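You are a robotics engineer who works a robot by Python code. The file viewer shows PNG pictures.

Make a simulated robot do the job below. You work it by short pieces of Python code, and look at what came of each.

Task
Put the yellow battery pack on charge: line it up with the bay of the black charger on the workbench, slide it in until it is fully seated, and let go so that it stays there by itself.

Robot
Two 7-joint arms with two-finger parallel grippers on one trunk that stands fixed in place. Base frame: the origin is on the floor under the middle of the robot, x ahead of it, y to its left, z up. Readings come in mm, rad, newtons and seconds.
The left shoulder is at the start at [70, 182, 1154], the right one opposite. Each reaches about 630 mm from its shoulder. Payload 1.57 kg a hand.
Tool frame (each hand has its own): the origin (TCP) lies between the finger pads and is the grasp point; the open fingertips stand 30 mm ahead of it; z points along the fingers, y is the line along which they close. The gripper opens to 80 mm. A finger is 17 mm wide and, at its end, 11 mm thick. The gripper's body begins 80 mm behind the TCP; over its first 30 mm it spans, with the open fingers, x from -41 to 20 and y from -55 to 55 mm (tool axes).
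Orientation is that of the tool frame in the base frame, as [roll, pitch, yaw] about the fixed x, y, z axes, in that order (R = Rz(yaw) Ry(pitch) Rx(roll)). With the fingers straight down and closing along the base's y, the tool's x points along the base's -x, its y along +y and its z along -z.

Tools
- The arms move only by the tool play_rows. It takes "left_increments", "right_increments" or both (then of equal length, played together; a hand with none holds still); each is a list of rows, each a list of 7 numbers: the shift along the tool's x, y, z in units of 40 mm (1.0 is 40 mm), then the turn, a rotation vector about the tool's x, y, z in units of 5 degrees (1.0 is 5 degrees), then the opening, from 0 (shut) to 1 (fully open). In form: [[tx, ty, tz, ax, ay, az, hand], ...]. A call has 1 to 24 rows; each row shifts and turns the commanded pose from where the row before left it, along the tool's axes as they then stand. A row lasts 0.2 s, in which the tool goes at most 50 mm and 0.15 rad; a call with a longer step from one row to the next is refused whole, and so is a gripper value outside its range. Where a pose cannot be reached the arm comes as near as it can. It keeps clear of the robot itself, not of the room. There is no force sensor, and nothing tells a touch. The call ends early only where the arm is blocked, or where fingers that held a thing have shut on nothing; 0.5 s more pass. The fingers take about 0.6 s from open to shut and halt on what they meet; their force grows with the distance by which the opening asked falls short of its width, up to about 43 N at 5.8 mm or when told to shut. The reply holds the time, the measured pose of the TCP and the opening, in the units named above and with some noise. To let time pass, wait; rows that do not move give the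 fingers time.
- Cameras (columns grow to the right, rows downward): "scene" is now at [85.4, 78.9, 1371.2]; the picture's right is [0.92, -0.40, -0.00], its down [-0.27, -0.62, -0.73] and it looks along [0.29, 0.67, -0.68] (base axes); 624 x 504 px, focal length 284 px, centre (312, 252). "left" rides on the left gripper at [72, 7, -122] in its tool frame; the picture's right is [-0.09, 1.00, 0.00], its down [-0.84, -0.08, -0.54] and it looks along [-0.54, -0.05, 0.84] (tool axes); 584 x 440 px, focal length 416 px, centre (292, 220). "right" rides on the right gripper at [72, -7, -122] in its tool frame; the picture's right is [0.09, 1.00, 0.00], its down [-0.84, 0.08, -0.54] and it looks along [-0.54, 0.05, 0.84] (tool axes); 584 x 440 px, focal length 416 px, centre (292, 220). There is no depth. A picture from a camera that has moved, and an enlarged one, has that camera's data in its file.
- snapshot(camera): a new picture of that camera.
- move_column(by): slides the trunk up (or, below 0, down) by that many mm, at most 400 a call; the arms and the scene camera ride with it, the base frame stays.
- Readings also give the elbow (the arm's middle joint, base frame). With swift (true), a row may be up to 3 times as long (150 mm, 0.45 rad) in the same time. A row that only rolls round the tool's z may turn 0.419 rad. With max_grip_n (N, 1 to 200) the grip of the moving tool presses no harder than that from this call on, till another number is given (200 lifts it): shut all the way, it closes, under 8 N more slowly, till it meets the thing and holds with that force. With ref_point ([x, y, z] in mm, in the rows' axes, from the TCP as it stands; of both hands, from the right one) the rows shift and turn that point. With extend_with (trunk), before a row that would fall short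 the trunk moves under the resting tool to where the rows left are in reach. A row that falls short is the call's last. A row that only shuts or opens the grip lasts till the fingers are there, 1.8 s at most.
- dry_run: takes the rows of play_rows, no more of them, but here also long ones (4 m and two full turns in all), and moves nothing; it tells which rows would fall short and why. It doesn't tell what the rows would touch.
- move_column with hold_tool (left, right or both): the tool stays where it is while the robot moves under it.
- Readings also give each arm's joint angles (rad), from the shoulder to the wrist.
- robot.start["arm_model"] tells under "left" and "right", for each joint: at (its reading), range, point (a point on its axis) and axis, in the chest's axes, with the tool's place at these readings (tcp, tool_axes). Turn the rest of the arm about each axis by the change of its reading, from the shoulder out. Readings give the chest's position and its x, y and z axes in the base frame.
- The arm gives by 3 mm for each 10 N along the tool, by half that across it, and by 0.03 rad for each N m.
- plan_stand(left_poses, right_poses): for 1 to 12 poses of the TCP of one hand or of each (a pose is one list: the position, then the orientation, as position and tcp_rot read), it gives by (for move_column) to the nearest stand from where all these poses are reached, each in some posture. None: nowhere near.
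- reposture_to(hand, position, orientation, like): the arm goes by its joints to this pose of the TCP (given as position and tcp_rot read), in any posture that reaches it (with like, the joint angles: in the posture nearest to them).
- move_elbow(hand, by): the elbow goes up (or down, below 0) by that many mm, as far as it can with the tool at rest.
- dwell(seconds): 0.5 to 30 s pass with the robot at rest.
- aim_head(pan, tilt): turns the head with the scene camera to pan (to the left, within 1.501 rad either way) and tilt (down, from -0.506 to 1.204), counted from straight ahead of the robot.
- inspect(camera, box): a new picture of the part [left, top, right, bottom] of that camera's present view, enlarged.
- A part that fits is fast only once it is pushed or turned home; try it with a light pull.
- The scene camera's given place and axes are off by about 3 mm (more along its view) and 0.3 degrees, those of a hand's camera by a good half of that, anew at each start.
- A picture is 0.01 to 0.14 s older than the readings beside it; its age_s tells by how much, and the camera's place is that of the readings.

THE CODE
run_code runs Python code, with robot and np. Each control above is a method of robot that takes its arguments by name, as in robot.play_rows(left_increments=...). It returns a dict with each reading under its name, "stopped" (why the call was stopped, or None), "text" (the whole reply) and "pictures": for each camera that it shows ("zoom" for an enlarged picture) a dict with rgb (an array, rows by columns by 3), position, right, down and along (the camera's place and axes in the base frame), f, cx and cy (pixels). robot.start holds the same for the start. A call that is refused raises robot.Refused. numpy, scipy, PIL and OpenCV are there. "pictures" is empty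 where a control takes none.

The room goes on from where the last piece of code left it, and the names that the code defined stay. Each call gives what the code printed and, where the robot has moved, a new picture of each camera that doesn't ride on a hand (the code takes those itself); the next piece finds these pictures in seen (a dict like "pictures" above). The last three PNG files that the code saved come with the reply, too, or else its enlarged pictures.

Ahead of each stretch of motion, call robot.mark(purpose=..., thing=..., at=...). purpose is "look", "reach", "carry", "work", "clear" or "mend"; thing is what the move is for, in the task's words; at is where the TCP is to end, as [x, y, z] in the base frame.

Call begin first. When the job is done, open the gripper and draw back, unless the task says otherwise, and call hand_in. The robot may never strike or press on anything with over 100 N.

Request:
begin()

```text
The code runs in /workdir/runs/start0.
clock: 0.0
left_position: [224.6, 303.1, 1142.5]
left_tcp_rot: [-3.14, 0.0, -3.141]
left_grip_width: 80.2
left_joint angles: [0.332, 2.059, 0.309, 1.923, -0.852, 1.957, -2.649]
left_elbow: [55.8, 370.9, 1262.7]
right_position: [273.1, 56.2, 1149.0]
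right_tcp_rot: [-3.14, -0.002, 3.14]
right_grip_width: 80.2
right_joint angles: [2.246, -0.122, -1.401, 1.201, -0.951, 1.852, -1.669]
right_elbow: [232.8, -134.4, 1291.1]
trunk travel left (down, up): [-791.0, 149.0]
chest position: [2.4, 2.2, 1155.2]
chest axes: [[1.0, -0.0004, -0.0015], [0.0004, 1.0, -0.002], [0.0015, 0.002, 1.0]]
head pan, tilt: [1.159, 0.745]
at 0 s; pictures: scene
```

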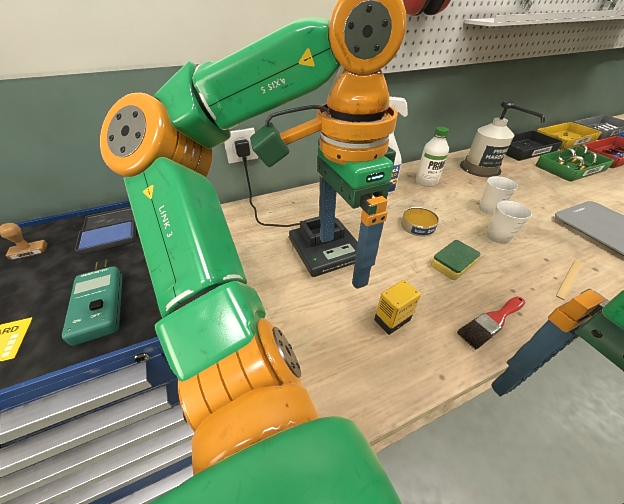

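```python
from PIL import Image
print({k:v for k,v in robot.start.items() if k not in('pictures',)})
def save(p,name):
    Image.fromarray(p['rgb']).save(name)
def cam(p): return {k:(np.round(v,4).tolist() if k!='rgb' else v.shape) for k,v in p.items()}
r=robot.snapshot(camera='left'); pl0=r['pictures']['left']; save(pl0,'l0.png'); print(cam(pl0))
r=robot.inspect(camera='scene',box=[350,260,450,350]); pz1=r['pictures']['zoom']; save(pz1,'z1.png'); print(cam(pz1))
r=robot.inspect(camera='scene',box=[275,195,385,290]); pz2=r['pictures']['zoom']; save(pz2,'z2.png'); print(cam(pz2))
print(cam(robot.start['pictures']['scene']))
```

```text
{'stopped': None, 'text': 'clock: 0.0\nleft_position: [224.6, 303.1, 1142.5]\nleft_tcp_rot: [-3.14, 0.0, -3.141]\nleft_grip_width: 80.2\nleft_joint angles: [0.332, 2.059, 0.309, 1.923, -0.852, 1.957, -2.649]\nleft_elbow: [55.8, 370.9, 1262.7]\nright_position: [273.1, 56.2, 1149.0]\nright_tcp_rot: [-3.14, -0.002, 3.14]\nright_grip_width: 80.2\nright_joint angles: [2.246, -0.122, -1.401, 1.201, -0.951, 1.852, -1.669]\nright_elbow: [232.8, -134.4, 1291.1]\ntrunk travel left (down, up): [-791.0, 149.0]\nchest position: [2.4, 2.2, 1155.2]\nchest axes: [[1.0, -0.0004, -0.0015], [0.0004, 1.0, -0.002], [0.0015, 0.002, 1.0]]\nhead pan, tilt: [1.159, 0.745]', 'clock': 0.0, 'left_position': [224.6, 303.1, 1142.5], 'left_tcp_rot': [-3.14, 0.0, -3.141], 'left_grip_width': 80.2, 'left_joint angles': [0.332, 2.059, 0.309, 1.923, -0.852, 1.957, -2.649], 'left_elbow': [55.8, 370.9, 1262.7], 'right_position': [273.1, 56.2, 1149.0], 'right_tcp_rot': [-3.14, -0.002, 3.14], 'right_grip_width': 80.2, 'right_joint angles': [2.246, -0.122, -1.401, 1.201, -0.951, 1.852, -1.669], 'right_elbow': [232.8, -134.4, 1291.1], 'trunk travel left (down, up)': [-791.0, 149.0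], 'chest position': [2.4, 2.2, 1155.2], 'chest axes': [[1.0, -0.0004, -0.0015], [0.0004, 1.0, -0.002], [0.0015, 0.002, 1.0]], 'head pan, tilt': [1.159, 0.745], 'arm_model': {'left': {'at': [0.33144, 2.05896, 0.3084, 1.92265, -0.85242, 1.95651, -2.64993], 'range': [[-1.15192, 2.96706], [-0.40143, 2.56563], [-2.56563, 2.56563], [0.03491, 2.51327], [-2.86234, 2.86234], [-2.00713, 2.00713], [-3.00197, 3.00197]], 'point': [[68.2, 127.5, 0.2], [68.2, 179.7, 0.3], [58.2, 237.5, 29.4], [53.0, 369.2, 110.1], [108.6, 358.3, 148.1], [220.5, 298.2, 199.7], [220.6, 298.3, 144.7]], 'axis': [[0.0, -1.0, -0.002], [0.9451, -0.0006, 0.3269], [0.1533, -0.8823, -0.445], [0.562, 0.4483, -0.6951], [-0.8159, 0.4388, -0.3766], [0.4724, 0.8814, 0.0035], [-0.0019, -0.003, 1.0]], 'slides': [False, False, False, False, False, False, False], 'tcp': [220.9, 298.8, -10.3], 'tool_axes': [[-1.0, 0.0003, -0.0019], [0.0003, 1.0, 0.003], [0.0019, 0.003, -1.0]]}, 'right': {'at': [2.24641, -0.12147, -1.40132, 1.20061, -0.9512, 1.85092, -1.66923], 'range': [[-1.15192, 2.96706], [-0.40143, 2.56563], [-2.56563, 2.56563], [0.03491, 2.51327], [-2.86234, 2.86234], [-2.00713, 2.00713], [-3.00197, 3.00197]], 'point': [[68.2, -132.1, -0.4], [68.2, -184.3, -0.5], [118.9, -176.5, 40.3], [232.8, -136.2, 136.7], [256.6, -80.0, 167.3], [269.6, 51.0, 205.6], [269.7, 51.1, 150.6]], 'axis': [[0.0, -1.0, -0.002], [0.6266, 0.0016, -0.7793], [0.7736, 0.1199, 0.6222], [-0.6017, -0.169, 0.7807], [0.0946, 0.9554, 0.2797], [-0.9951, 0.0989, -0.0016], [0.0019, 0.0031, -1.0]], 'slides': [False, False, False, False, False, False, False], 'tcp': [270.0, 51.6, -4.4], 'tool_axes': [[-1.0, 0.0007, -0.0019], [0.0007, 1.0, 0.0031], [0.0019, 0.0031, -1.0]]}}}
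{'position': [153.1, 311.2, 1266.0], 'right': [0.0933, 0.9957, -0.0015], 'down': [0.8371, -0.0777, 0.5415], 'along': [0.539, -0.0519, -0.8407], 'f': 416.2, 'cx': 292.0, 'cy': 220.0, 'age_s': 0.088, 'rgb': (440, 584, 3)}
{'position': [85.4, 78.9, 1371.2], 'right': [0.9164, -0.4003, -0.0006], 'down': [-0.2724, -0.6224, -0.7337], 'along': [0.2934, 0.6725, -0.6794], 'f': 1588.5, 'cx': -180.8, 'cy': -44.8, 'age_s': 0.094, 'rgb': (504, 624, 3)}
{'position': [85.4, 78.9, 1371.2], 'right': [0.9164, -0.4003, -0.0006], 'down': [-0.2724, -0.6224, -0.7337], 'along': [0.2934, 0.6725, -0.6794], 'f': 1504.9, 'cx': 216.5, 'cy': 302.4, 'age_s': 0.094, 'rgb': (504, 624, 3)}
{'position': [85.4, 78.9, 1371.2], 'right': [0.9164, -0.4003, -0.0006], 'down': [-0.2724, -0.6224, -0.7337], 'along': [0.2934, 0.6725, -0.6794], 'f': 283.7, 'cx': 312.0, 'cy': 252.0, 'age_s': 0.094, 'rgb': (504, 624, 3)}
at 0 s; pictures: l0.png, z1.png, z2.png
```

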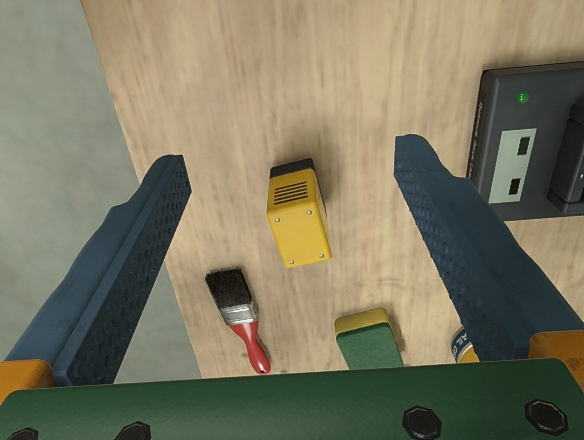

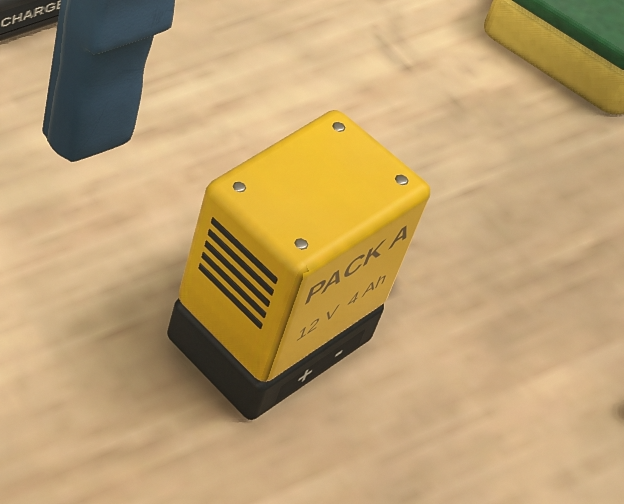

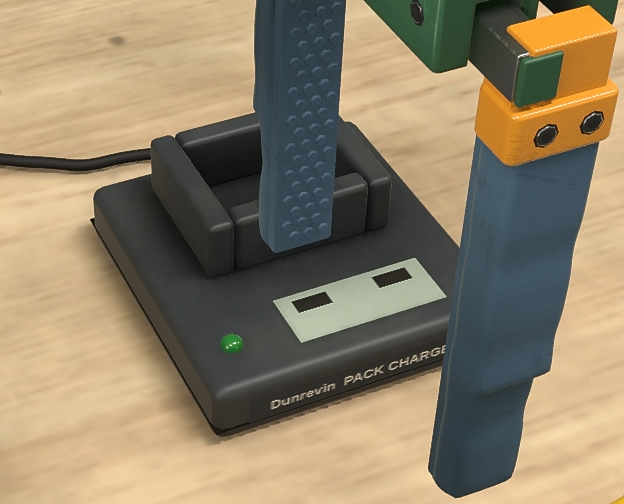

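```python
r=robot.inspect(camera='left',box=[230,145,380,280]); pz3=r['pictures']['zoom']; save(pz3,'z3.png'); print(cam(pz3))
r=robot.inspect(camera='left',box=[434,50,584,230]); pz4=r['pictures']['zoom']; save(pz4,'z4.png'); print(cam(pz4))
r=robot.snapshot(camera='right'); pr0=r['pictures']['right']; save(pr0,'r0.png'); print(cam(pr0))
```

```text
{'position': [153.1, 311.2, 1266.0], 'right': [0.0933, 0.9957, -0.0015], 'down': [0.8371, -0.0777, 0.5415], 'along': [0.539, -0.0519, -0.8407], 'f': 1356.5, 'cx': 249.6, 'cy': 244.4, 'age_s': 0.088, 'rgb': (440, 584, 3)}
{'position': [153.1, 311.2, 1266.0], 'right': [0.0933, 0.9957, -0.0015], 'down': [0.8371, -0.0777, 0.5415], 'along': [0.539, -0.0519, -0.8407], 'f': 1017.4, 'cx': -129.8, 'cy': 415.6, 'age_s': 0.088, 'rgb': (440, 584, 3)}
{'position': [202.5, 50.2, 1271.0], 'right': [-0.0919, 0.9957, -0.0001], 'down': [0.8369, 0.0774, 0.5418], 'along': [0.5395, 0.0497, -0.8405], 'f': 416.2, 'cx': 292.0, 'cy': 220.0, 'age_s': 0.098, 'rgb': (440, 584, 3)}
at 0 s; pictures: z3.png, z4.png, r0.png
```

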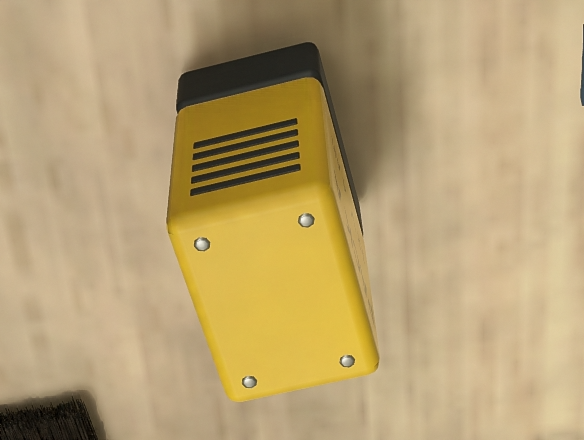

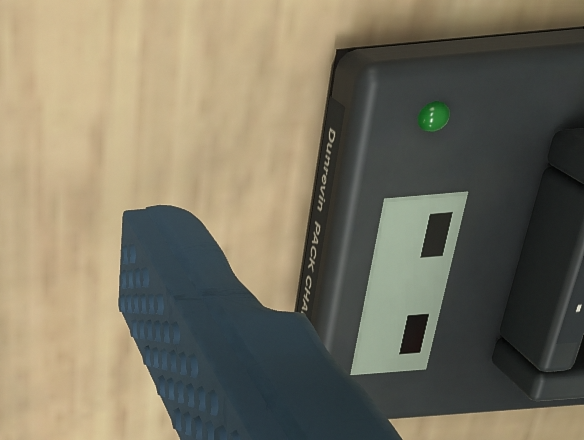

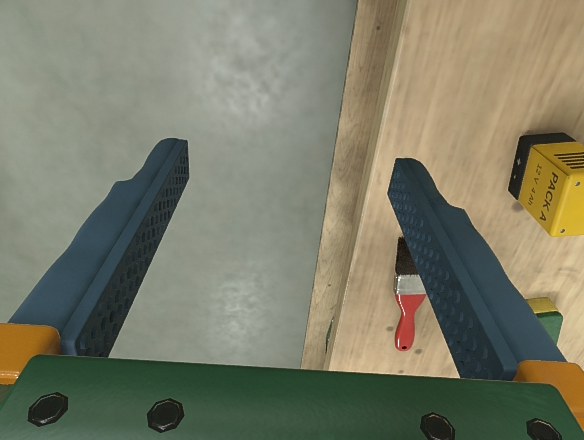

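```python
def ray(p,u,v):
    d=np.array(p['along'])+np.array(p['right'])*(u-p['cx'])/p['f']+np.array(p['down'])*(v-p['cy'])/p['f']
    return np.array(p['position'],float),d/np.linalg.norm(d)
def tri(*obs):
    A=np.zeros((3,3));b=np.zeros(3);R=[]
    for p,u,v in obs:
        o,d=ray(p,u,v);M=np.eye(3)-np.outer(d,d);A+=M;b+=M@o;R.append((o,M))
    x=np.linalg.solve(A,b)
    return x,[round(float(np.linalg.norm(M@(x-o))),2) for o,M in R]
def onz(p,u,v,z):
    o,d=ray(p,u,v);return o+d*(z-o[2])/d[2]
def proj(p,X):
    d=np.array(X,float)-np.array(p['position'])
    z=d@np.array(p['along'])
    return np.array([p['cx']+p['f']*(d@np.array(p['right']))/z,p['cy']+p['f']*(d@np.array(p['down']))/z]).T
np.set_printoptions(precision=2,suppress=True)
for a,b in [((301,244),(202,244)),((239,187),(306,220)),((339,127),(347,361)),((402,180),(249,382))]:
    print(tri((pz1,*a),(pz3,*b)))
print('charger')
for a,b in [((231,343),(433,116)),((273,300),(468,192)),((301,342),(384,198)),((446,295),(351,375)),((415,258),(426,369))]:
    print(tri((pz2,*a),(pz4,*b)))
r=robot.inspect(camera='right',box=[484,120,584,250]); pz5=r['pictures']['zoom']; save(pz5,'z5.png'); print(cam(pz5))
r=robot.inspect(camera='scene',box=[292,208,352,258]); pz6=r['pictures']['zoom']; save(pz6,'z6.png'); print(cam(pz6))
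r=robot.inspect(camera='left',box=[524,90,584,220]); pz7=r['pictures']['zoom']; save(pz7,'z7.png'); print(cam(pz7))
```

```text
(array([328.05, 282.9 , 992.23]), [0.5, 0.5])
(array([323.9 , 308.25, 991.81]), [0.54, 0.54])
(array([366.65, 315.68, 991.99]), [0.37, 0.37])
(array([370.65, 290.24, 992.55]), [0.34, 0.34])
charger
(array([266.4 , 481.34, 939.49]), [1.02, 1.02])
(array([293.84, 498.87, 938.44]), [0.91, 0.91])
(array([293.52, 471.28, 938.32]), [0.99, 0.99])
(array([361.86, 470.86, 939.69]), [0.78, 0.78])
(array([363.18, 499.44, 937.29]), [0.65, 0.65])
{'position': [202.5, 50.2, 1271.0], 'right': [-0.0919, 0.9957, -0.0001], 'down': [0.8369, 0.0774, 0.5418], 'along': [0.5395, 0.0497, -0.8405], 'f': 1408.7, 'cx': -404.3, 'cy': 338.5, 'age_s': 0.098, 'rgb': (440, 584, 3)}
{'position': [85.4, 78.9, 1371.2], 'right': [0.9164, -0.4003, -0.0006], 'down': [-0.2724, -0.6224, -0.7337], 'along': [0.2934, 0.6725, -0.6794], 'f': 2859.2, 'cx': 211.2, 'cy': 443.5, 'age_s': 0.094, 'rgb': (504, 624, 3)}
{'position': [153.1, 311.2, 1266.0], 'right': [0.0933, 0.9957, -0.0015], 'down': [0.8371, -0.0777, 0.5415], 'along': [0.539, -0.0519, -0.8407], 'f': 1408.7, 'cx': -404.3, 'cy': 440.0, 'age_s': 0.088, 'rgb': (440, 584, 3)}
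at 0 s; pictures: z5.png, z6.png, z7.png
```

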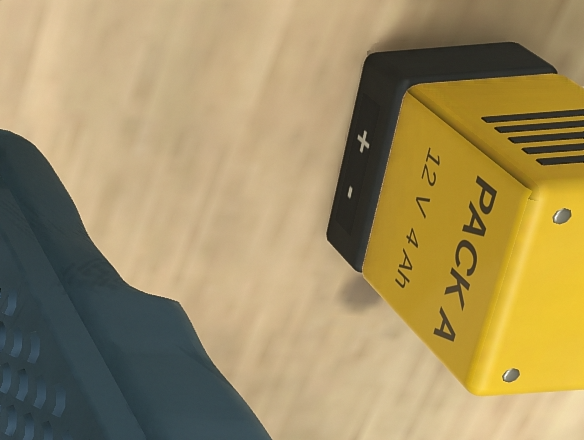

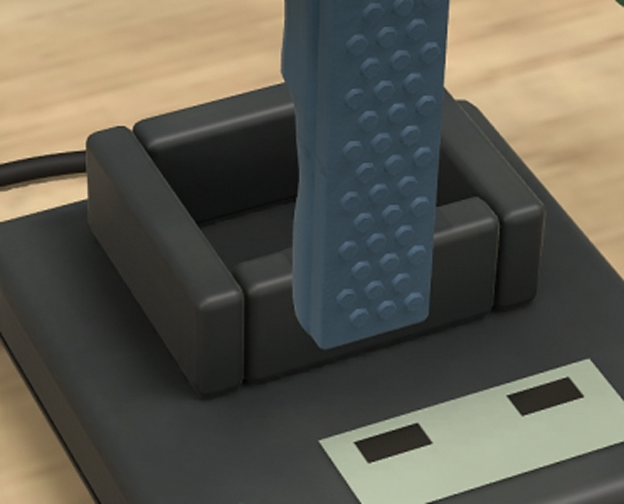

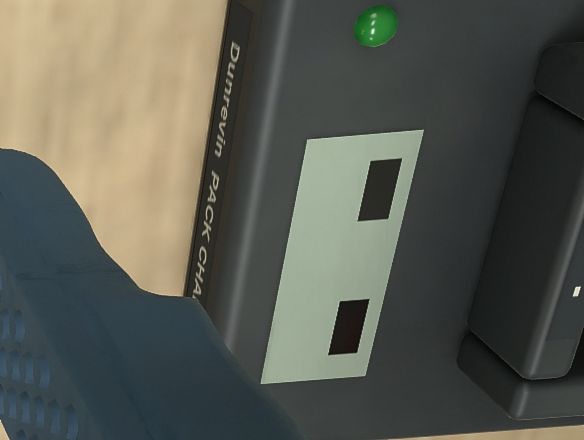

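```python
print('screws 3 cams')
print(tri((pz1,301,244),(pz3,202,244),(pz5,562,216)))
print(tri((pz1,402,180),(pz3,249,382),(pz5,511,375)))
print(tri((pz3,202,244),(pz5,562,216)))
print(tri((pz3,249,382),(pz5,511,375)))
print('plus',tri((pz1,305,376),(pz5,363,141)))
print('minus',tri((pz1,339,353),(pz5,350,193)))
print('bottom corner',tri((pz1,252,419),(pz5,366,55)))
print('bottom corner2',tri((pz1,375,340),(pz5,327,241)))
print('bottom corner3',tri((pz1,167,336),(pz5,520,42),(pz3,315,43)))
print('foot top corner',tri((pz1,263,382),(pz5,408,88)))
print('charger base corner',tri((pz2,217,436),(pz4,337,49)))
print('bay base corner',tri((pz6,202,395),(pz7,535,80)))
print('bay base corner',tri((pz6,245,384),(pz7,534,94)))
print('bay base corner',tri((pz6,495,310),(pz7,468,328)))
for z in (955,960,965):
    print(z,[onz(pz6,u,v,z) for u,v in [(88,135),(205,303),(543,205),(465,100)]])
```

```text
screws 3 cams
(array([330.81, 283.11, 988.09]), [1.9, 0.88, 1.36])
(array([373.76, 290.53, 988.54]), [1.84, 0.67, 1.31])
(array([331.35, 282.41, 986.79]), [0.37, 0.37])
(array([374.45, 289.86, 987.39]), [0.11, 0.11])
plus (array([352.48, 283.98, 903.93]), [1.11, 1.11])
minus (array([369.5 , 287.52, 902.35]), [1.05, 1.05])
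bottom corner (array([330.84, 280.84, 895.06]), [1.71, 1.71])
bottom corner2 (array([387.41, 289.21, 897.84]), [0.56, 0.56])
bottom corner3 (array([318.35, 314.65, 904.99]), [1.54, 1.05, 0.98])
foot top corner (array([331.03, 281.77, 917.04]), [1.17, 1.17])
charger base corner (array([249.64, 458.13, 913.78]), [1.32, 1.32])
bay base corner (array([278.31, 520.01, 941.8 ]), [2.72, 2.72])
bay base corner (array([287.49, 524.28, 936.58]), [0.66, 0.66])
bay base corner (array([351.37, 523.69, 937.12]), [1.0, 1.0])
955 [array([281.85, 603.76, 955.  ]), array([282.58, 534.31, 955.  ]), array([369.79, 535.29, 955.  ]), array([372.2 , 579.87, 955.  ])]
960 [array([279.49, 597.45, 960.  ]), array([280.21, 528.84, 960.  ]), array([366.38, 529.8 , 960.  ]), array([368.76, 573.85, 960.  ])]
965 [array([277.13, 591.14, 965.  ]), array([277.85, 523.37, 965.  ]), array([362.96, 524.32, 965.  ]), array([365.31, 567.83, 965.  ])]
at 0 s; pictures: none, as the robot has not moved
```

```python
from scipy.spatial.transform import Rotation as Rot
def RotOf(rpy): return Rot.from_euler('xyz',rpy)
def down(yaw_deg): return Rot.from_euler('z',yaw_deg,degrees=True)*Rot.from_matrix(np.diag([-1.,1,-1]))
state={'p':np.array(robot.start['left_position'],float),'R':RotOf(robot.start['left_tcp_rot'])}
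def rows_for(poses,grip):
    p,R=state['p'].copy(),state['R'];rows=[]
    for i,(q,Q) in enumerate(poses):
        g=grip[i] if hasattr(grip,'__len__') else grip
        rows.append([*(R.inv().apply(np.array(q)-p)/40),*((R.inv()*Q).as_rotvec(degrees=True)/5),g])
        p,R=np.array(q,float),Q
    return [[float(x) for x in r] for r in rows]
def ease(n): 
    t=np.arange(1,n+1)/n; return 0.5-0.5*np.cos(np.pi*t)
def line(q,Q,n):
    p,R=state['p'],state['R'];w=(R.inv()*Q).as_rotvec()
    return [(p+(np.array(q)-p)*s,R*Rot.from_rotvec(w*s)) for s in ease(n)]
def play(poses,grip,**kw):
    r=robot.play_rows(left_increments=rows_for(poses,grip),**kw)
    state['p'],state['R']=np.array(poses[-1][0],float),poses[-1][1]
    print(r['text']);print('stopped',r['stopped'],'| cmd',state['p'],'rot err deg',(RotOf(r['left_tcp_rot'])*state['R'].inv()).as_rotvec(degrees=True))
    return r
def zoom(c,box,name):
    r=robot.inspect(camera=c,box=box);p=r['pictures']['zoom'];save(p,name+'.png');return p
def snap(c,name):
    r=robot.snapshot(camera=c);p=r['pictures'][c];save(p,name+'.png');return p
print('minus on bay',onz(pz7,577,291,956))
poses=line([350.5,298.8,1047],down(9.8),8)
print(robot.dry_run(left_increments=rows_for(poses+[([350.5,298.8,970],down(9.8)),([350.5,298.8,1070],down(9.8)),([325,555,1070],down(0)),([325,555,995],down(0))],1))['text'])
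```

```text
minus on bay [330.84 535.31 956.  ]
left hand would fall short: row 11, 12 (row 11: joint 7 at its end (1 is at the shoulder); short by 158.0 mm and 0.105 rad; no clear posture reaches the last pose from here; it does with the tool turned by [0.524, 0.0, 0.0] rad about the base axes; with extend_with the robot looks for a place from which the rows are in reach)
at 0 s; pictures: scene
```

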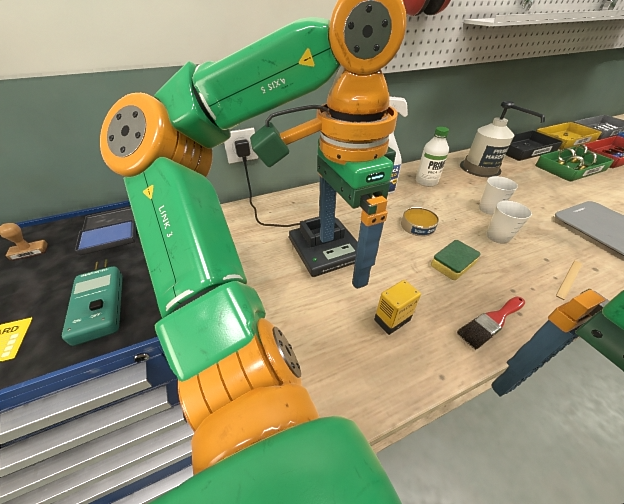

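```python
def lean(yaw,tilt): return down(yaw)*Rot.from_euler('y',tilt,degrees=True)
for name,yaw,tilts in [('A',0,(-25,-30,-35,-40,-45,-55)),('B',90,(-15,-20,-25,-30,-40)),("A'",180,(25,30,35,40,45))]:
    for t in tilts:
        Rg=lean(yaw+9.8,t);Rb=lean(yaw,t)
        z=Rg.apply([0,0,1])
        G=np.array([350.5,298.8,970])
        pre=G-z*75
        ps=[((state['p']+pre)/2,lean((yaw+9.8)/2,t/2)),(pre,Rg),(G,Rg),(G+[0,0,90],Rg),([323,555,1060],Rb),([323,555,1000],Rb)]
        print(name,t,z,robot.dry_run(left_increments=rows_for(ps,1))['text'])
```

```text
A -25 [ 0.42  0.07 -0.91] left hand would fall short: row 5, 6 (row 5: joint 7 at its end (1 is at the shoulder); short by 136.0 mm and 0.087 rad; another posture of the arm reaches the last pose; with extend_with the robot looks for a place from which the rows are in reach)
A -30 [ 0.49  0.09 -0.87] left hand would fall short: row 5, 6 (row 5: joint 7 at its end (1 is at the shoulder); short by 136.0 mm and 0.087 rad; another posture of the arm reaches the last pose; with extend_with the robot looks for a place from which the rows are in reach)
A -35 [ 0.57  0.1  -0.82] left hand would fall short: row 2, 3, 5, 6 (row 2: joint 4 at its end (1 is at the shoulder); short by 20.0 mm and 0.087 rad; another posture of the arm reaches the last pose; with extend_with the robot looks for a place from which the rows are in reach)
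A -40 [ 0.63  0.11 -0.77] left hand would fall short: row 2, 3, 5, 6 (row 2: joint 4 at its end (1 is at the shoulder); short by 40.0 mm and 0.209 rad; another posture of the arm reaches the last pose; with extend_with the robot looks for a place from which the rows are in reach)
A -45 [ 0.7   0.12 -0.71] left hand would fall short: row 2, 3, 4, 5, 6 (row 2: joint 4 at its end (1 is at the shoulder); short by 52.0 mm and 0.297 rad; another posture of the arm reaches the last pose; with extend_with the robot looks for a place from which the rows are in reach)
A -55 [ 0.81  0.14 -0.57] left hand would fall short: row 2, 3, 4, 5, 6 (row 2: joint 4 at its end (1 is at the shoulder); short by 72.0 mm and 0.471 rad; another posture of the arm reaches the last pose; with extend_with the robot looks for a place from which the rows are in reach)
B -15 [-0.04  0.26 -0.97] every row is in reach
B -20 [-0.06  0.34 -0.94] every row is in reach
B -25 [-0.07  0.42 -0.91] every row is in reach
B -30 [-0.09  0.49 -0.87] every row is in reach
B -40 [-0.11  0.63 -0.77] left hand would fall short: row 2 (row 2: joint 1, 2, 6 at its end (1 is at the shoulder); short by 6.0 mm and 0.052 rad; another posture of the arm reaches the last pose; with extend_with the robot looks for a place from which the rows are in reach)
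A' 25 [ 0.42  0.07 -0.91] every row is in reach
A' 30 [ 0.49  0.09 -0.87] every row is in reach
A' 35 [ 0.57  0.1  -0.82] left hand would fall short: row 2, 3 (row 2: joint 2, 4 at its end (1 is at the shoulder); short by 9.0 mm and 0.209 rad; another posture of the arm reaches the last pose; with extend_with the robot looks for a place from which the rows are in reach)
A' 40 [ 0.63  0.11 -0.77] left hand would fall short: row 2, 3 (row 2: joint 4 at its end (1 is at the shoulder); short by 17.0 mm and 0.401 rad; another posture of the arm reaches the last pose; with extend_with the robot looks for a place from which the rows are in reach)
A' 45 [ 0.7   0.12 -0.71] left hand would fall short: row 2, 3, 4 (row 2: joint 4 at its end (1 is at the shoulder); short by 21.0 mm and 0.506 rad; another posture of the arm reaches the last pose; with extend_with the robot looks for a place from which the rows are in reach)
at 0 s; pictures: scene
```

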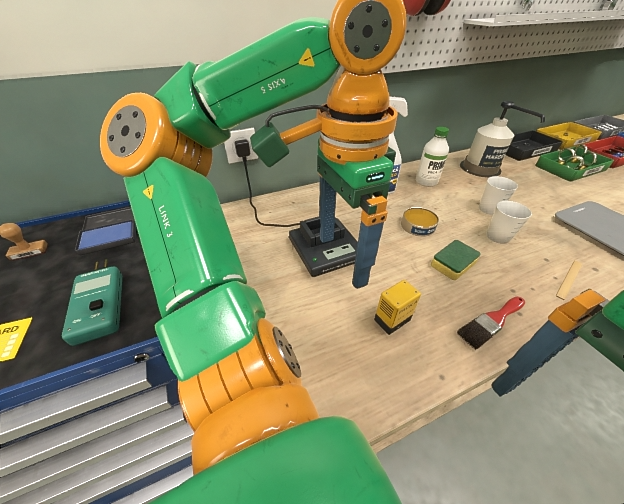

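```python
Rg=lean(99.8,-20);G=np.array([350.5,298.8,966.]);pre=G-Rg.apply([0,0,1])*75
poses=line(pre,Rg,20)
rows=np.array(rows_for(poses,1));print(np.linalg.norm(rows[:,3:6],axis=1).max()*5*np.pi/180)
d=robot.dry_run(left_increments=rows.tolist())['text'];print(d)
if d.startswith('every'):
    robot.mark(purpose='reach',thing='yellow battery pack',at=G.tolist())
    r1=play(poses,1)
    pl1=snap('left','l1');print(cam(pl1))
```

```text
0.13820873067875658
every row is in reach
clock: 5.0
left_position: [352.5, 272.9, 1035.3]
left_tcp_rot: [3.142, 0.347, -1.405]
left_grip_width: 80.2
left_joint angles: [-0.723, 2.431, 0.74, 1.751, -1.213, 1.578, -0.679]
left_elbow: [195.7, 316.4, 1273.9]
right_position: [273.5, 56.3, 1149.0]
right_tcp_rot: [-3.14, -0.002, 3.14]
right_grip_width: 80.2
right_joint angles: [2.248, -0.126, -1.4, 1.197, -0.949, 1.854, -1.669]
right_elbow: [231.7, -130.8, 1293.9]
left joints allow a turn about the tool's z of: [2.269, -3.665]
trunk travel left (down, up): [-791.0, 149.0]
chest position: [4.0, 2.0, 1153.8]
chest axes: [[1.0, 0.0, -0.0025], [0.0, 1.0, -0.0016], [0.0025, 0.0016, 1.0]]
head pan, tilt: [1.159, 0.745]
stopped None | cmd [ 354.87  273.52 1036.48] rot err deg [-0.11 -0.04 -0.31]
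{'position': [364.2, 163.8, 1127.9], 'right': [-0.9964, -0.0792, 0.0311], 'down': [-0.0236, 0.6088, 0.7929], 'along': [-0.0817, 0.7893, -0.6085], 'f': 416.2, 'cx': 292.0, 'cy': 220.0, 'age_s': 0.111, 'rgb': (440, 584, 3)}
at 5 s; pictures: scene, l1.png
```

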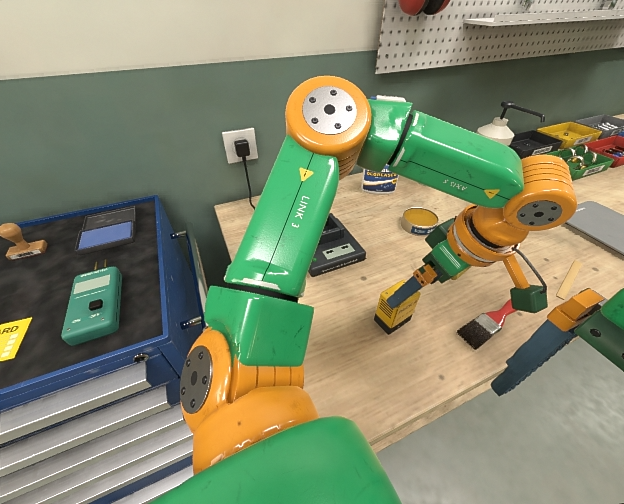

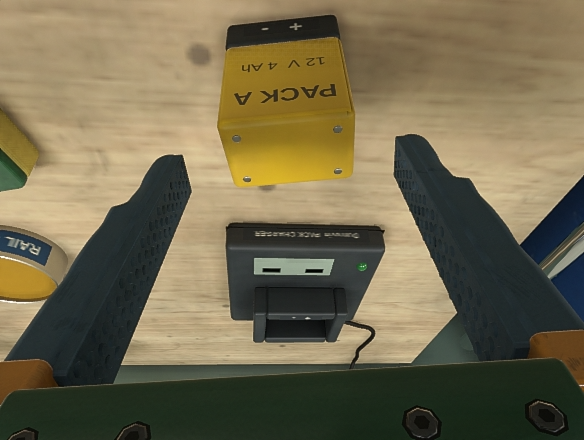

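```python
a1=zoom('left',[205,5,365,195],'a1');a2=zoom('left',[245,275,355,355],'a2');a3=zoom('left',[215,215,395,350],'a3')
for p in (a1,a2,a3):print(cam(p))
```

```text
{'position': [364.2, 163.8, 1127.9], 'right': [-0.9964, -0.0792, 0.0311], 'down': [-0.0236, 0.6088, 0.7929], 'along': [-0.0817, 0.7893, -0.6085], 'f': 963.9, 'cx': 308.2, 'cy': 497.9, 'age_s': 0.111, 'rgb': (440, 584, 3)}
{'position': [364.2, 163.8, 1127.9], 'right': [-0.9964, -0.0792, 0.0311], 'down': [-0.0236, 0.6088, 0.7929], 'along': [-0.0817, 0.7893, -0.6085], 'f': 2209.7, 'cx': 249.5, 'cy': -284.4, 'age_s': 0.111, 'rgb': (440, 584, 3)}
{'position': [364.2, 163.8, 1127.9], 'right': [-0.9964, -0.0792, 0.0311], 'down': [-0.0236, 0.6088, 0.7929], 'along': [-0.0817, 0.7893, -0.6085], 'f': 1350.4, 'cx': 249.8, 'cy': 17.2, 'age_s': 0.111, 'rgb': (440, 584, 3)}
at 5 s; pictures: a1.png, a2.png, a3.png
```

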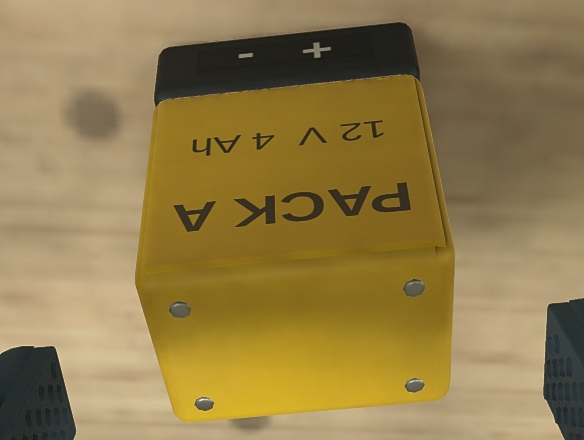

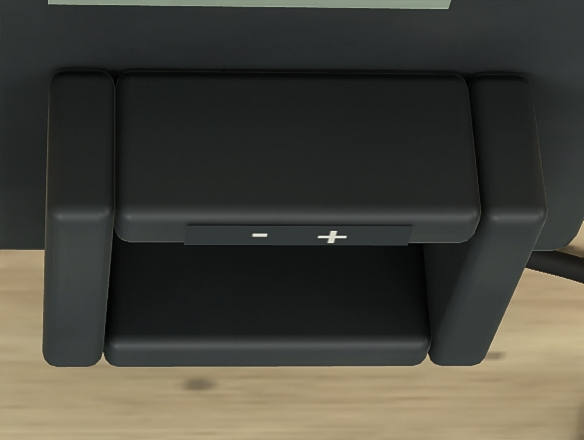

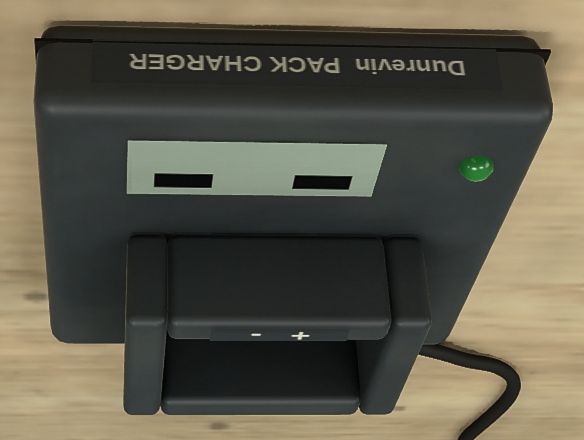

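```python
from scipy.optimize import least_squares
# view: (picture, camera name, stop id)
V={'z1':(pz1,'scene',0),'z2':(pz2,'scene',0),'z6':(pz6,'scene',0),'z3':(pz3,'left',1),'z4':(pz4,'left',1),'z7':(pz7,'left',1),'z5':(pz5,'right',2),'a1':(a1,'left',3),'a2':(a2,'left',3),'a3':(a3,'left',3)}
OBS={
'S1':[('z1',301,244),('z3',202,244),('z5',562,216),('a1',414,288)],
'S2':[('z1',239,187),('z3',306,220),('a1',414,385)],
'S3':[('z1',339,127),('z3',347,361),('a1',204,404)],
'S4':[('z1',402,180),('z3',249,382),('z5',511,375),('a1',180,310)],
'B+':[('z1',305,376),('z5',363,141),('a1',316,50)],
'B-':[('z1',339,353),('z5',350,193),('a1',246,56)],
'L1':[('z2',301,342),('z7',307,139),('a3',387,144)],
'L2':[('z6',319,441),('z7',424,129),('a3',374,196)],
'L3':[('z6',590,359),('z7',366,376),('a3',127,194)],
'L4':[('z2',446,295),('z7',261,384),('a3',127,140)],
'K1':[('z6',355,442),('z7',402,158),('a3',349,190)],
'K2':[('z6',571,376),('z7',357,353),('a3',154,187)],
'K3':[('z6',368,463),('z7',371,161),('a3',352,176)],
'K4':[('z6',585,396),('z7',328,355),('a3',154,173)],
'LED':[('z2',231,343),('z7',376,26),('a3',477,168)],
'C-':[('z7',577,291),('a2',260,235)],
'F1':[('z2',217,436),('z4',337,49),('a3',551,50)],
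}
cams=['scene','left','right']
def corr(p,c,s):
    M=np.array([p['right'],p['down'],p['along']]).T
    U,_,Vt=np.linalg.svd(M);M=U@Vt
    q=dict(p);M2=Rot.from_rotvec(s[3:],degrees=True).as_matrix()@M@Rot.from_rotvec(c[3:],degrees=True).as_matrix()
    q['position']=np.array(p['position'])+M@c[:3]+s[:3];q['right'],q['down'],q['along']=M2.T
    return q
def bundle():
    names=list(OBS);ns=max(v[2] for v in V.values())+1
    X0=np.array([tri(*[(V[v][0],u,w) for v,u,w in OBS[n]])[0] for n in names])
    sig=np.array([[3,3,5,.3,.3,.3],[1.7,1.7,2.5,.17,.17,.17],[1.7,1.7,2.5,.17,.17,.17]])
    ss=np.array([.4,.4,.4,.08,.08,.08])
    def un(x): return x[:18].reshape(3,6),x[18:18+6*ns].reshape(ns,6),x[18+6*ns:].reshape(-1,3)
    def f(x):
        C,S,X=un(x);P={k:corr(p,C[cams.index(c)],S[s]) for k,(p,c,s) in V.items()}
        e=[(C/sig).ravel(),(S/ss).ravel()]
        for n,Xi in zip(names,X):
            for v,u,w in OBS[n]: e.append((proj(P[v],Xi)-[u+.5*0,w])/1.0)
        return np.concatenate(e)
    r=least_squares(f,np.r_[np.zeros(18+6*ns),X0.ravel()],loss='soft_l1',f_scale=2)
    C,S,X=un(r.x);print('C',C,'\nS',S,'\nrms',np.sqrt(np.mean(r.fun[18+6*ns:]**2)),'max',np.abs(r.fun[18+6*ns:]).max())
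    return C,S,dict(zip(names,X)),{k:corr(p,C[cams.index(c)],S[s]) for k,(p,c,s) in V.items()}
C,S,X,P=bundle()
for k,v in X.items():print(k,v)
sc=np.mean([X['S%d'%i] for i in (1,2,3,4)],0);d=X['S4']+X['S3']-X['S1']-X['S2'];print('battery',sc,np.degrees(np.arctan2(d[1],d[0])))
d=X['L4']+X['L3']-X['L1']-X['L2'];print('charger yaw',np.degrees(np.arctan2(d[1],d[0])))
zr=X['C-'][2]
for u,v in [(260,235),(332,237),(186,224),(413,226),(184,244),(409,246),(113,222),(481,222),(104,360),(429,360),(44,362),(487,361),(250,365)]:print(u,v,onz(P['a2'],u,v,zr))
```

```text
C [[ 0.36 -0.55 -3.33 -0.26  0.01  0.06]
 [-0.49  0.33  3.6  -0.03  0.06  0.  ]
 [-0.17  0.05 -0.66  0.06  0.    0.04]] 
S [[ 0.   -0.01  0.02 -0.01  0.01 -0.  ]
 [ 0.01 -0.03 -0.02  0.01 -0.01 -0.03]
 [-0.01 -0.01  0.02  0.    0.01 -0.01]
 [-0.01  0.05 -0.01 -0.   -0.01  0.03]] 
rms 0.42109011852502964 max 1.4805490444524594
S1 [331.08 282.3  987.54]
S2 [326.73 307.85 987.38]
S3 [369.81 315.26 987.66]
S4 [374.11 289.7  987.83]
B+ [347.02 276.82 913.88]
B- [362.73 279.25 913.97]
L1 [296.34 472.51 932.63]
L2 [296.04 499.9  933.11]
L3 [366.05 500.   933.08]
L4 [366.24 472.55 932.78]
K1 [303.45 496.44 932.98]
K2 [358.69 496.16 933.19]
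K3 [303.49 489.23 932.68]
K4 [358.67 488.89 932.94]
LED [269.32 483.38 933.1 ]
C- [328.15 528.46 962.45]
F1 [251.08 458.17 910.28]
battery [350.43 298.78 987.6 ] 9.759730975398213
charger yaw 0.05862307498633794
260 235 [328.15 528.47 962.45]
332 237 [315.35 529.17 962.45]
186 224 [341.41 524.1  962.45]
413 226 [301.59 524.46 962.45]
184 244 [341.29 532.37 962.45]
409 246 [301.14 532.82 962.45]
113 222 [354.08 523.44 962.45]
481 222 [289.83 522.69 962.45]
104 360 [353.84 586.47 962.45]
429 360 [289.69 586.5  962.45]
44 362 [365.5  587.5  962.45]
487 361 [277.99 587.03 962.45]
250 365 [325.01 589.09 962.45]
at 5 s; pictures: none, as the robot has not moved
```

```python
import cv2
def onplane(p,u,v,n,x0):
    o,d=ray(p,u,v);n=np.array(n,float);return o+d*((np.array(x0)-o)@n)/(d@n)
print('floor',onplane(P['z6'],202,225,[0,1,0],[0,578,0]),onplane(P['z6'],295,198,[0,1,0],[0,578,0]))
print('near wall base',onz(P['z6'],247,384,932.7),onz(P['z6'],490,312,932.7),onz(P['z7'],533,96,932.7),onz(P['z7'],468,326,932.7),onz(P['a2'],130,70,932.7),onz(P['a2'],455,73,932.7))
from scipy.spatial import ConvexHull
sph=np.array([[np.cos(a)*np.cos(b),np.sin(a)*np.cos(b),np.sin(b)] for a in np.linspace(0,2*np.pi,48,endpoint=False) for b in np.linspace(-np.pi/2,np.pi/2,25)])
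def rbox(c,h,r,R):
    h=np.array(h)-r
    return R.apply(np.sign(sph+1e-9)*h+sph*r)+c
def hull(p,pts):
    q=proj(p,pts);return q[ConvexHull(q).vertices]
def overlay(p,boxes,name,gain=0.6,sc=2,lines=()):
    im=(255*(p['rgb']/255.)**gain).astype(np.uint8);im=cv2.resize(im,None,fx=sc,fy=sc,interpolation=cv2.INTER_CUBIC)
    for b in boxes:
        cv2.polylines(im,[np.round((hull(p,b)*sc-.5)*16).astype(np.int32)],True,(255,0,0),1,cv2.LINE_AA,4)
    for l in lines:
        cv2.polylines(im,[np.round((proj(p,l)*sc-.5)*16).astype(np.int32)],True,(0,255,255),1,cv2.LINE_AA,4)
    Image.fromarray(im).save(name)
def bay(cx,cy,yaw,hx,hy,t,z0,z1,r):
    R=Rot.from_euler('z',yaw,degrees=True);c=np.array([cx,cy,(z0+z1)/2]);hz=(z1-z0)/2
    return [rbox(c+R.apply([0,s*(hy+t/2),0]),[hx,t/2,hz],r,R) for s in(-1,1)]+[rbox(c+R.apply([s*(hx+t/2),0,0]),[t/2,hy+t,hz],r,R) for s in(-1,1)]
B=bay(321.9,555.5,0.05,32.1,22.5,11.5,932.6,962.3,3)
for k in('z6','a2','z7'):overlay(P[k],B,'o_'+k+'.png')
```

```text
floor [301.38 578.   936.41] [326.38 578.   936.84]
near wall base [289.36 524.35 932.7 ] [352.69 524.48 932.7 ] [290.26 524.66 932.7 ] [353.2  524.17 932.7 ] [351.17 523.88 932.7 ] [291.62 523.69 932.7 ]
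at 5 s; pictures: o_z6.png, o_a2.png, o_z7.png
```

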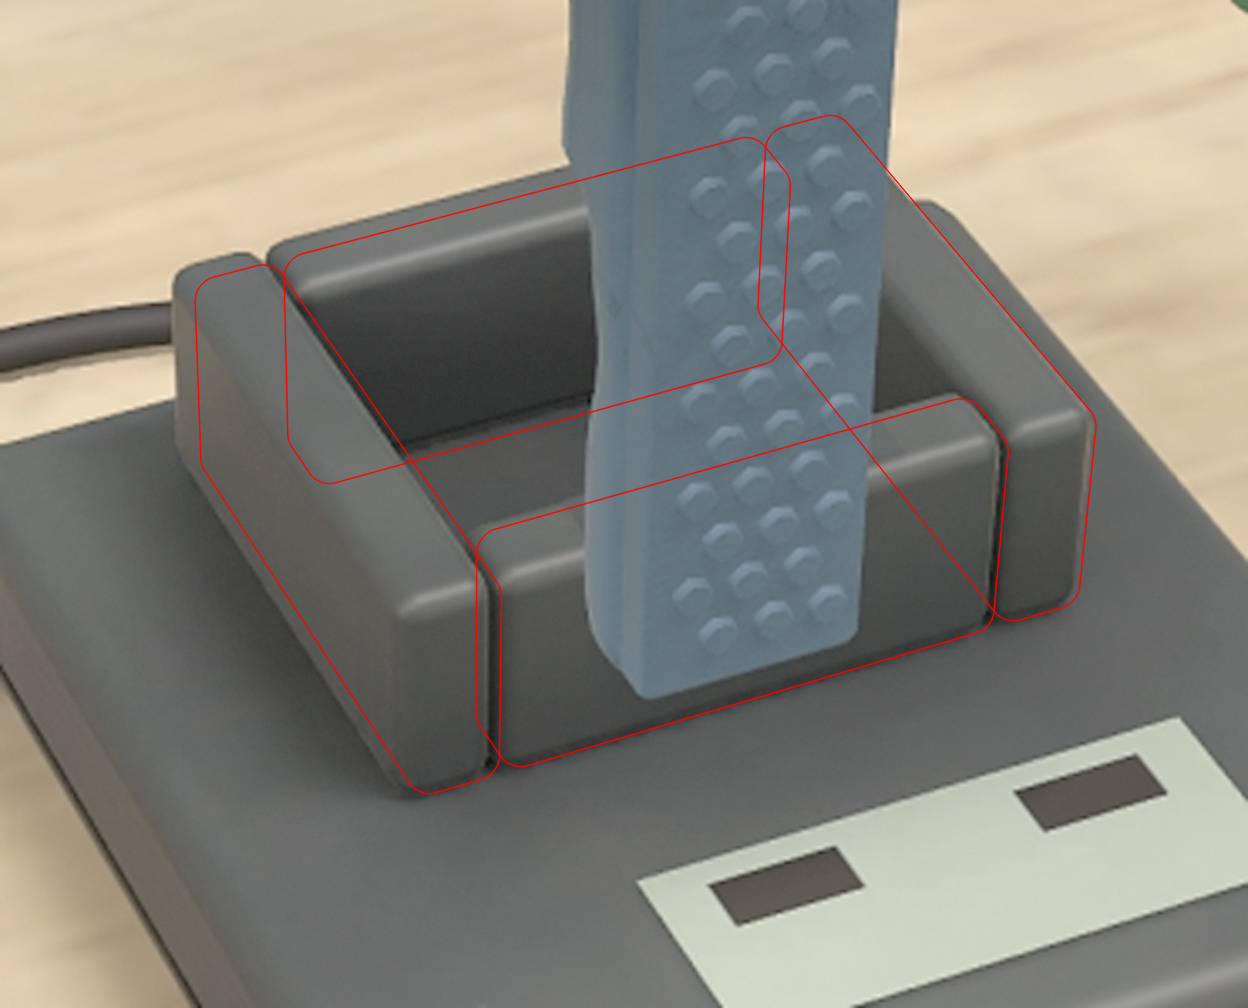

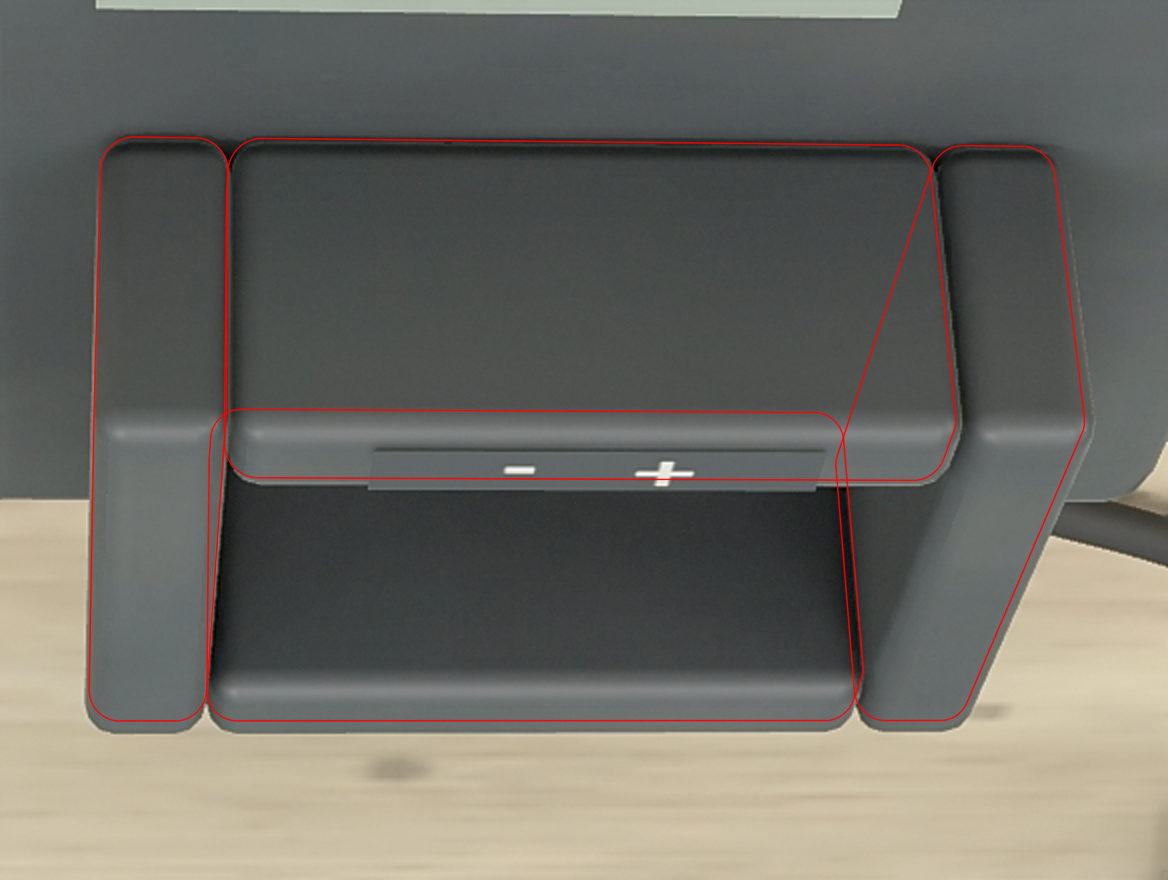

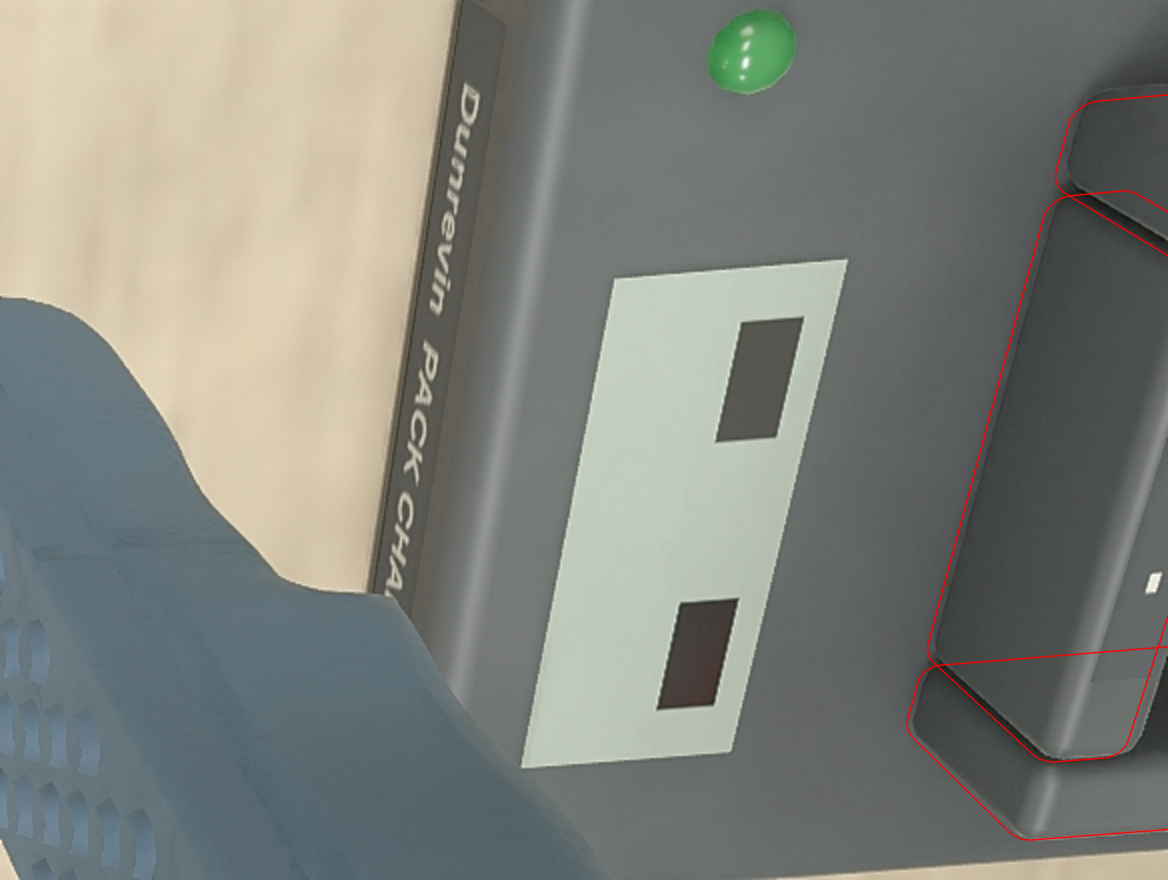

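```python
def sdist(p,pts,uv):
    q=proj(p,pts);E=ConvexHull(q).equations
    return (np.array(uv,float)@E[:,:2].T+E[:,2]).max(1)
BE={('z6',2):[(174,300),(176,430),(215,256),(300,632)],('z6',1):[(420,204),(560,168),(500,420)],('z6',0):[(530,510),(920,410),(750,703)],('z6',3):[(1000,303),(1088,500)],
('a2',0):[(570,143),(300,484),(880,486),(228,300),(948,300)],('a2',2):[(1078,280),(1031,580),(915,731),(995,148)],('a2',3):[(95,300),(87,650),(145,732)],('a2',1):[(530,731)],
('z7',0):[(995,420),(1158,690)],('z7',3):[(1100,835)]}
def fb(x):
    B=bay(*x,3);return np.concatenate([sdist(P[v],B[i],np.array(uv)/2) for (v,i),uv in BE.items()])
rb=least_squares(fb,[321.9,557,0.05,32.1,23,12,932.6,962.3],loss='soft_l1');print(rb.x,rb.fun)
B=bay(*rb.x,3)
def batt(cx,cy,yaw,hx,hy,fx,fy,z0,zf,z1,r1=4,r2=3,R=None):
    R=R or Rot.from_euler('z',yaw,degrees=True)
    return [rbox([cx,cy,(z0+z1)/2+4],[hx,hy,(z1-z0)/2-4],r1,R),rbox([cx,cy,(z0+zf)/2],[fx,fy,(zf-z0)/2],r2,R)]
TE={('z1',0):[(270,143),(385,148),(194,240),(408,250)],('z1',1):[(205,379),(320,378),(171,318),(380,322)],
('z3',0):[(171,170),(197,315),(305,388),(370,290)],('z3',1):[(250,55),(178,90),(340,135)],
('z5',0):[(530,392),(415,337),(572,81)],('z5',1):[(440,47),(345,145),(343,259),(540,56)],
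('a1',0):[(144,195),(155,350),(315,410),(452,330),(438,175)],('a1',1):[(280,35),(156,78),(416,52)]}
def ft(x):
    T=batt(*x);return np.concatenate([sdist(P[v],T[i],uv) for (v,i),uv in TE.items()])
rt=least_squares(ft,[350.4,298.8,9.8,29,20,30,21,905,924,987,4],loss='soft_l1');print(rt.x,rt.fun)
T=batt(*rt.x)
overlay(P['z6'],B,'o1.png');overlay(P['a1'],T,'o2.png');overlay(P['z1'],T,'o3.png')
```

```text
[321.45 557.99   0.    32.23  23.3   12.15 932.2  961.97] [-0.05  1.55  0.67 -1.1  -0.14 -0.48 -0.73  0.57 -4.06  3.38 -0.02  0.93
  0.13  0.83  0.61  0.48  0.03 -0.28  0.25 -0.64 -0.09 -0.6  -0.33 -0.3
 -0.72 -0.02  0.92 -0.07]
[350.57 298.65   9.89  29.59  20.76  29.96  20.81 902.65 919.3  987.09
   3.44] [ 3.67  0.06 -1.12 -0.13  1.16  1.9   0.01  0.6  -0.16 -0.15  0.79  0.12
  0.62 -0.36 -0.57 -0.5   1.42  0.16 -1.11 -0.16  0.4   1.03 -0.22 -0.36
 -0.65  1.4  -0.76 -0.71 -0.42 -1.05]
at 5 s; pictures: o1.png, o2.png, o3.png
```

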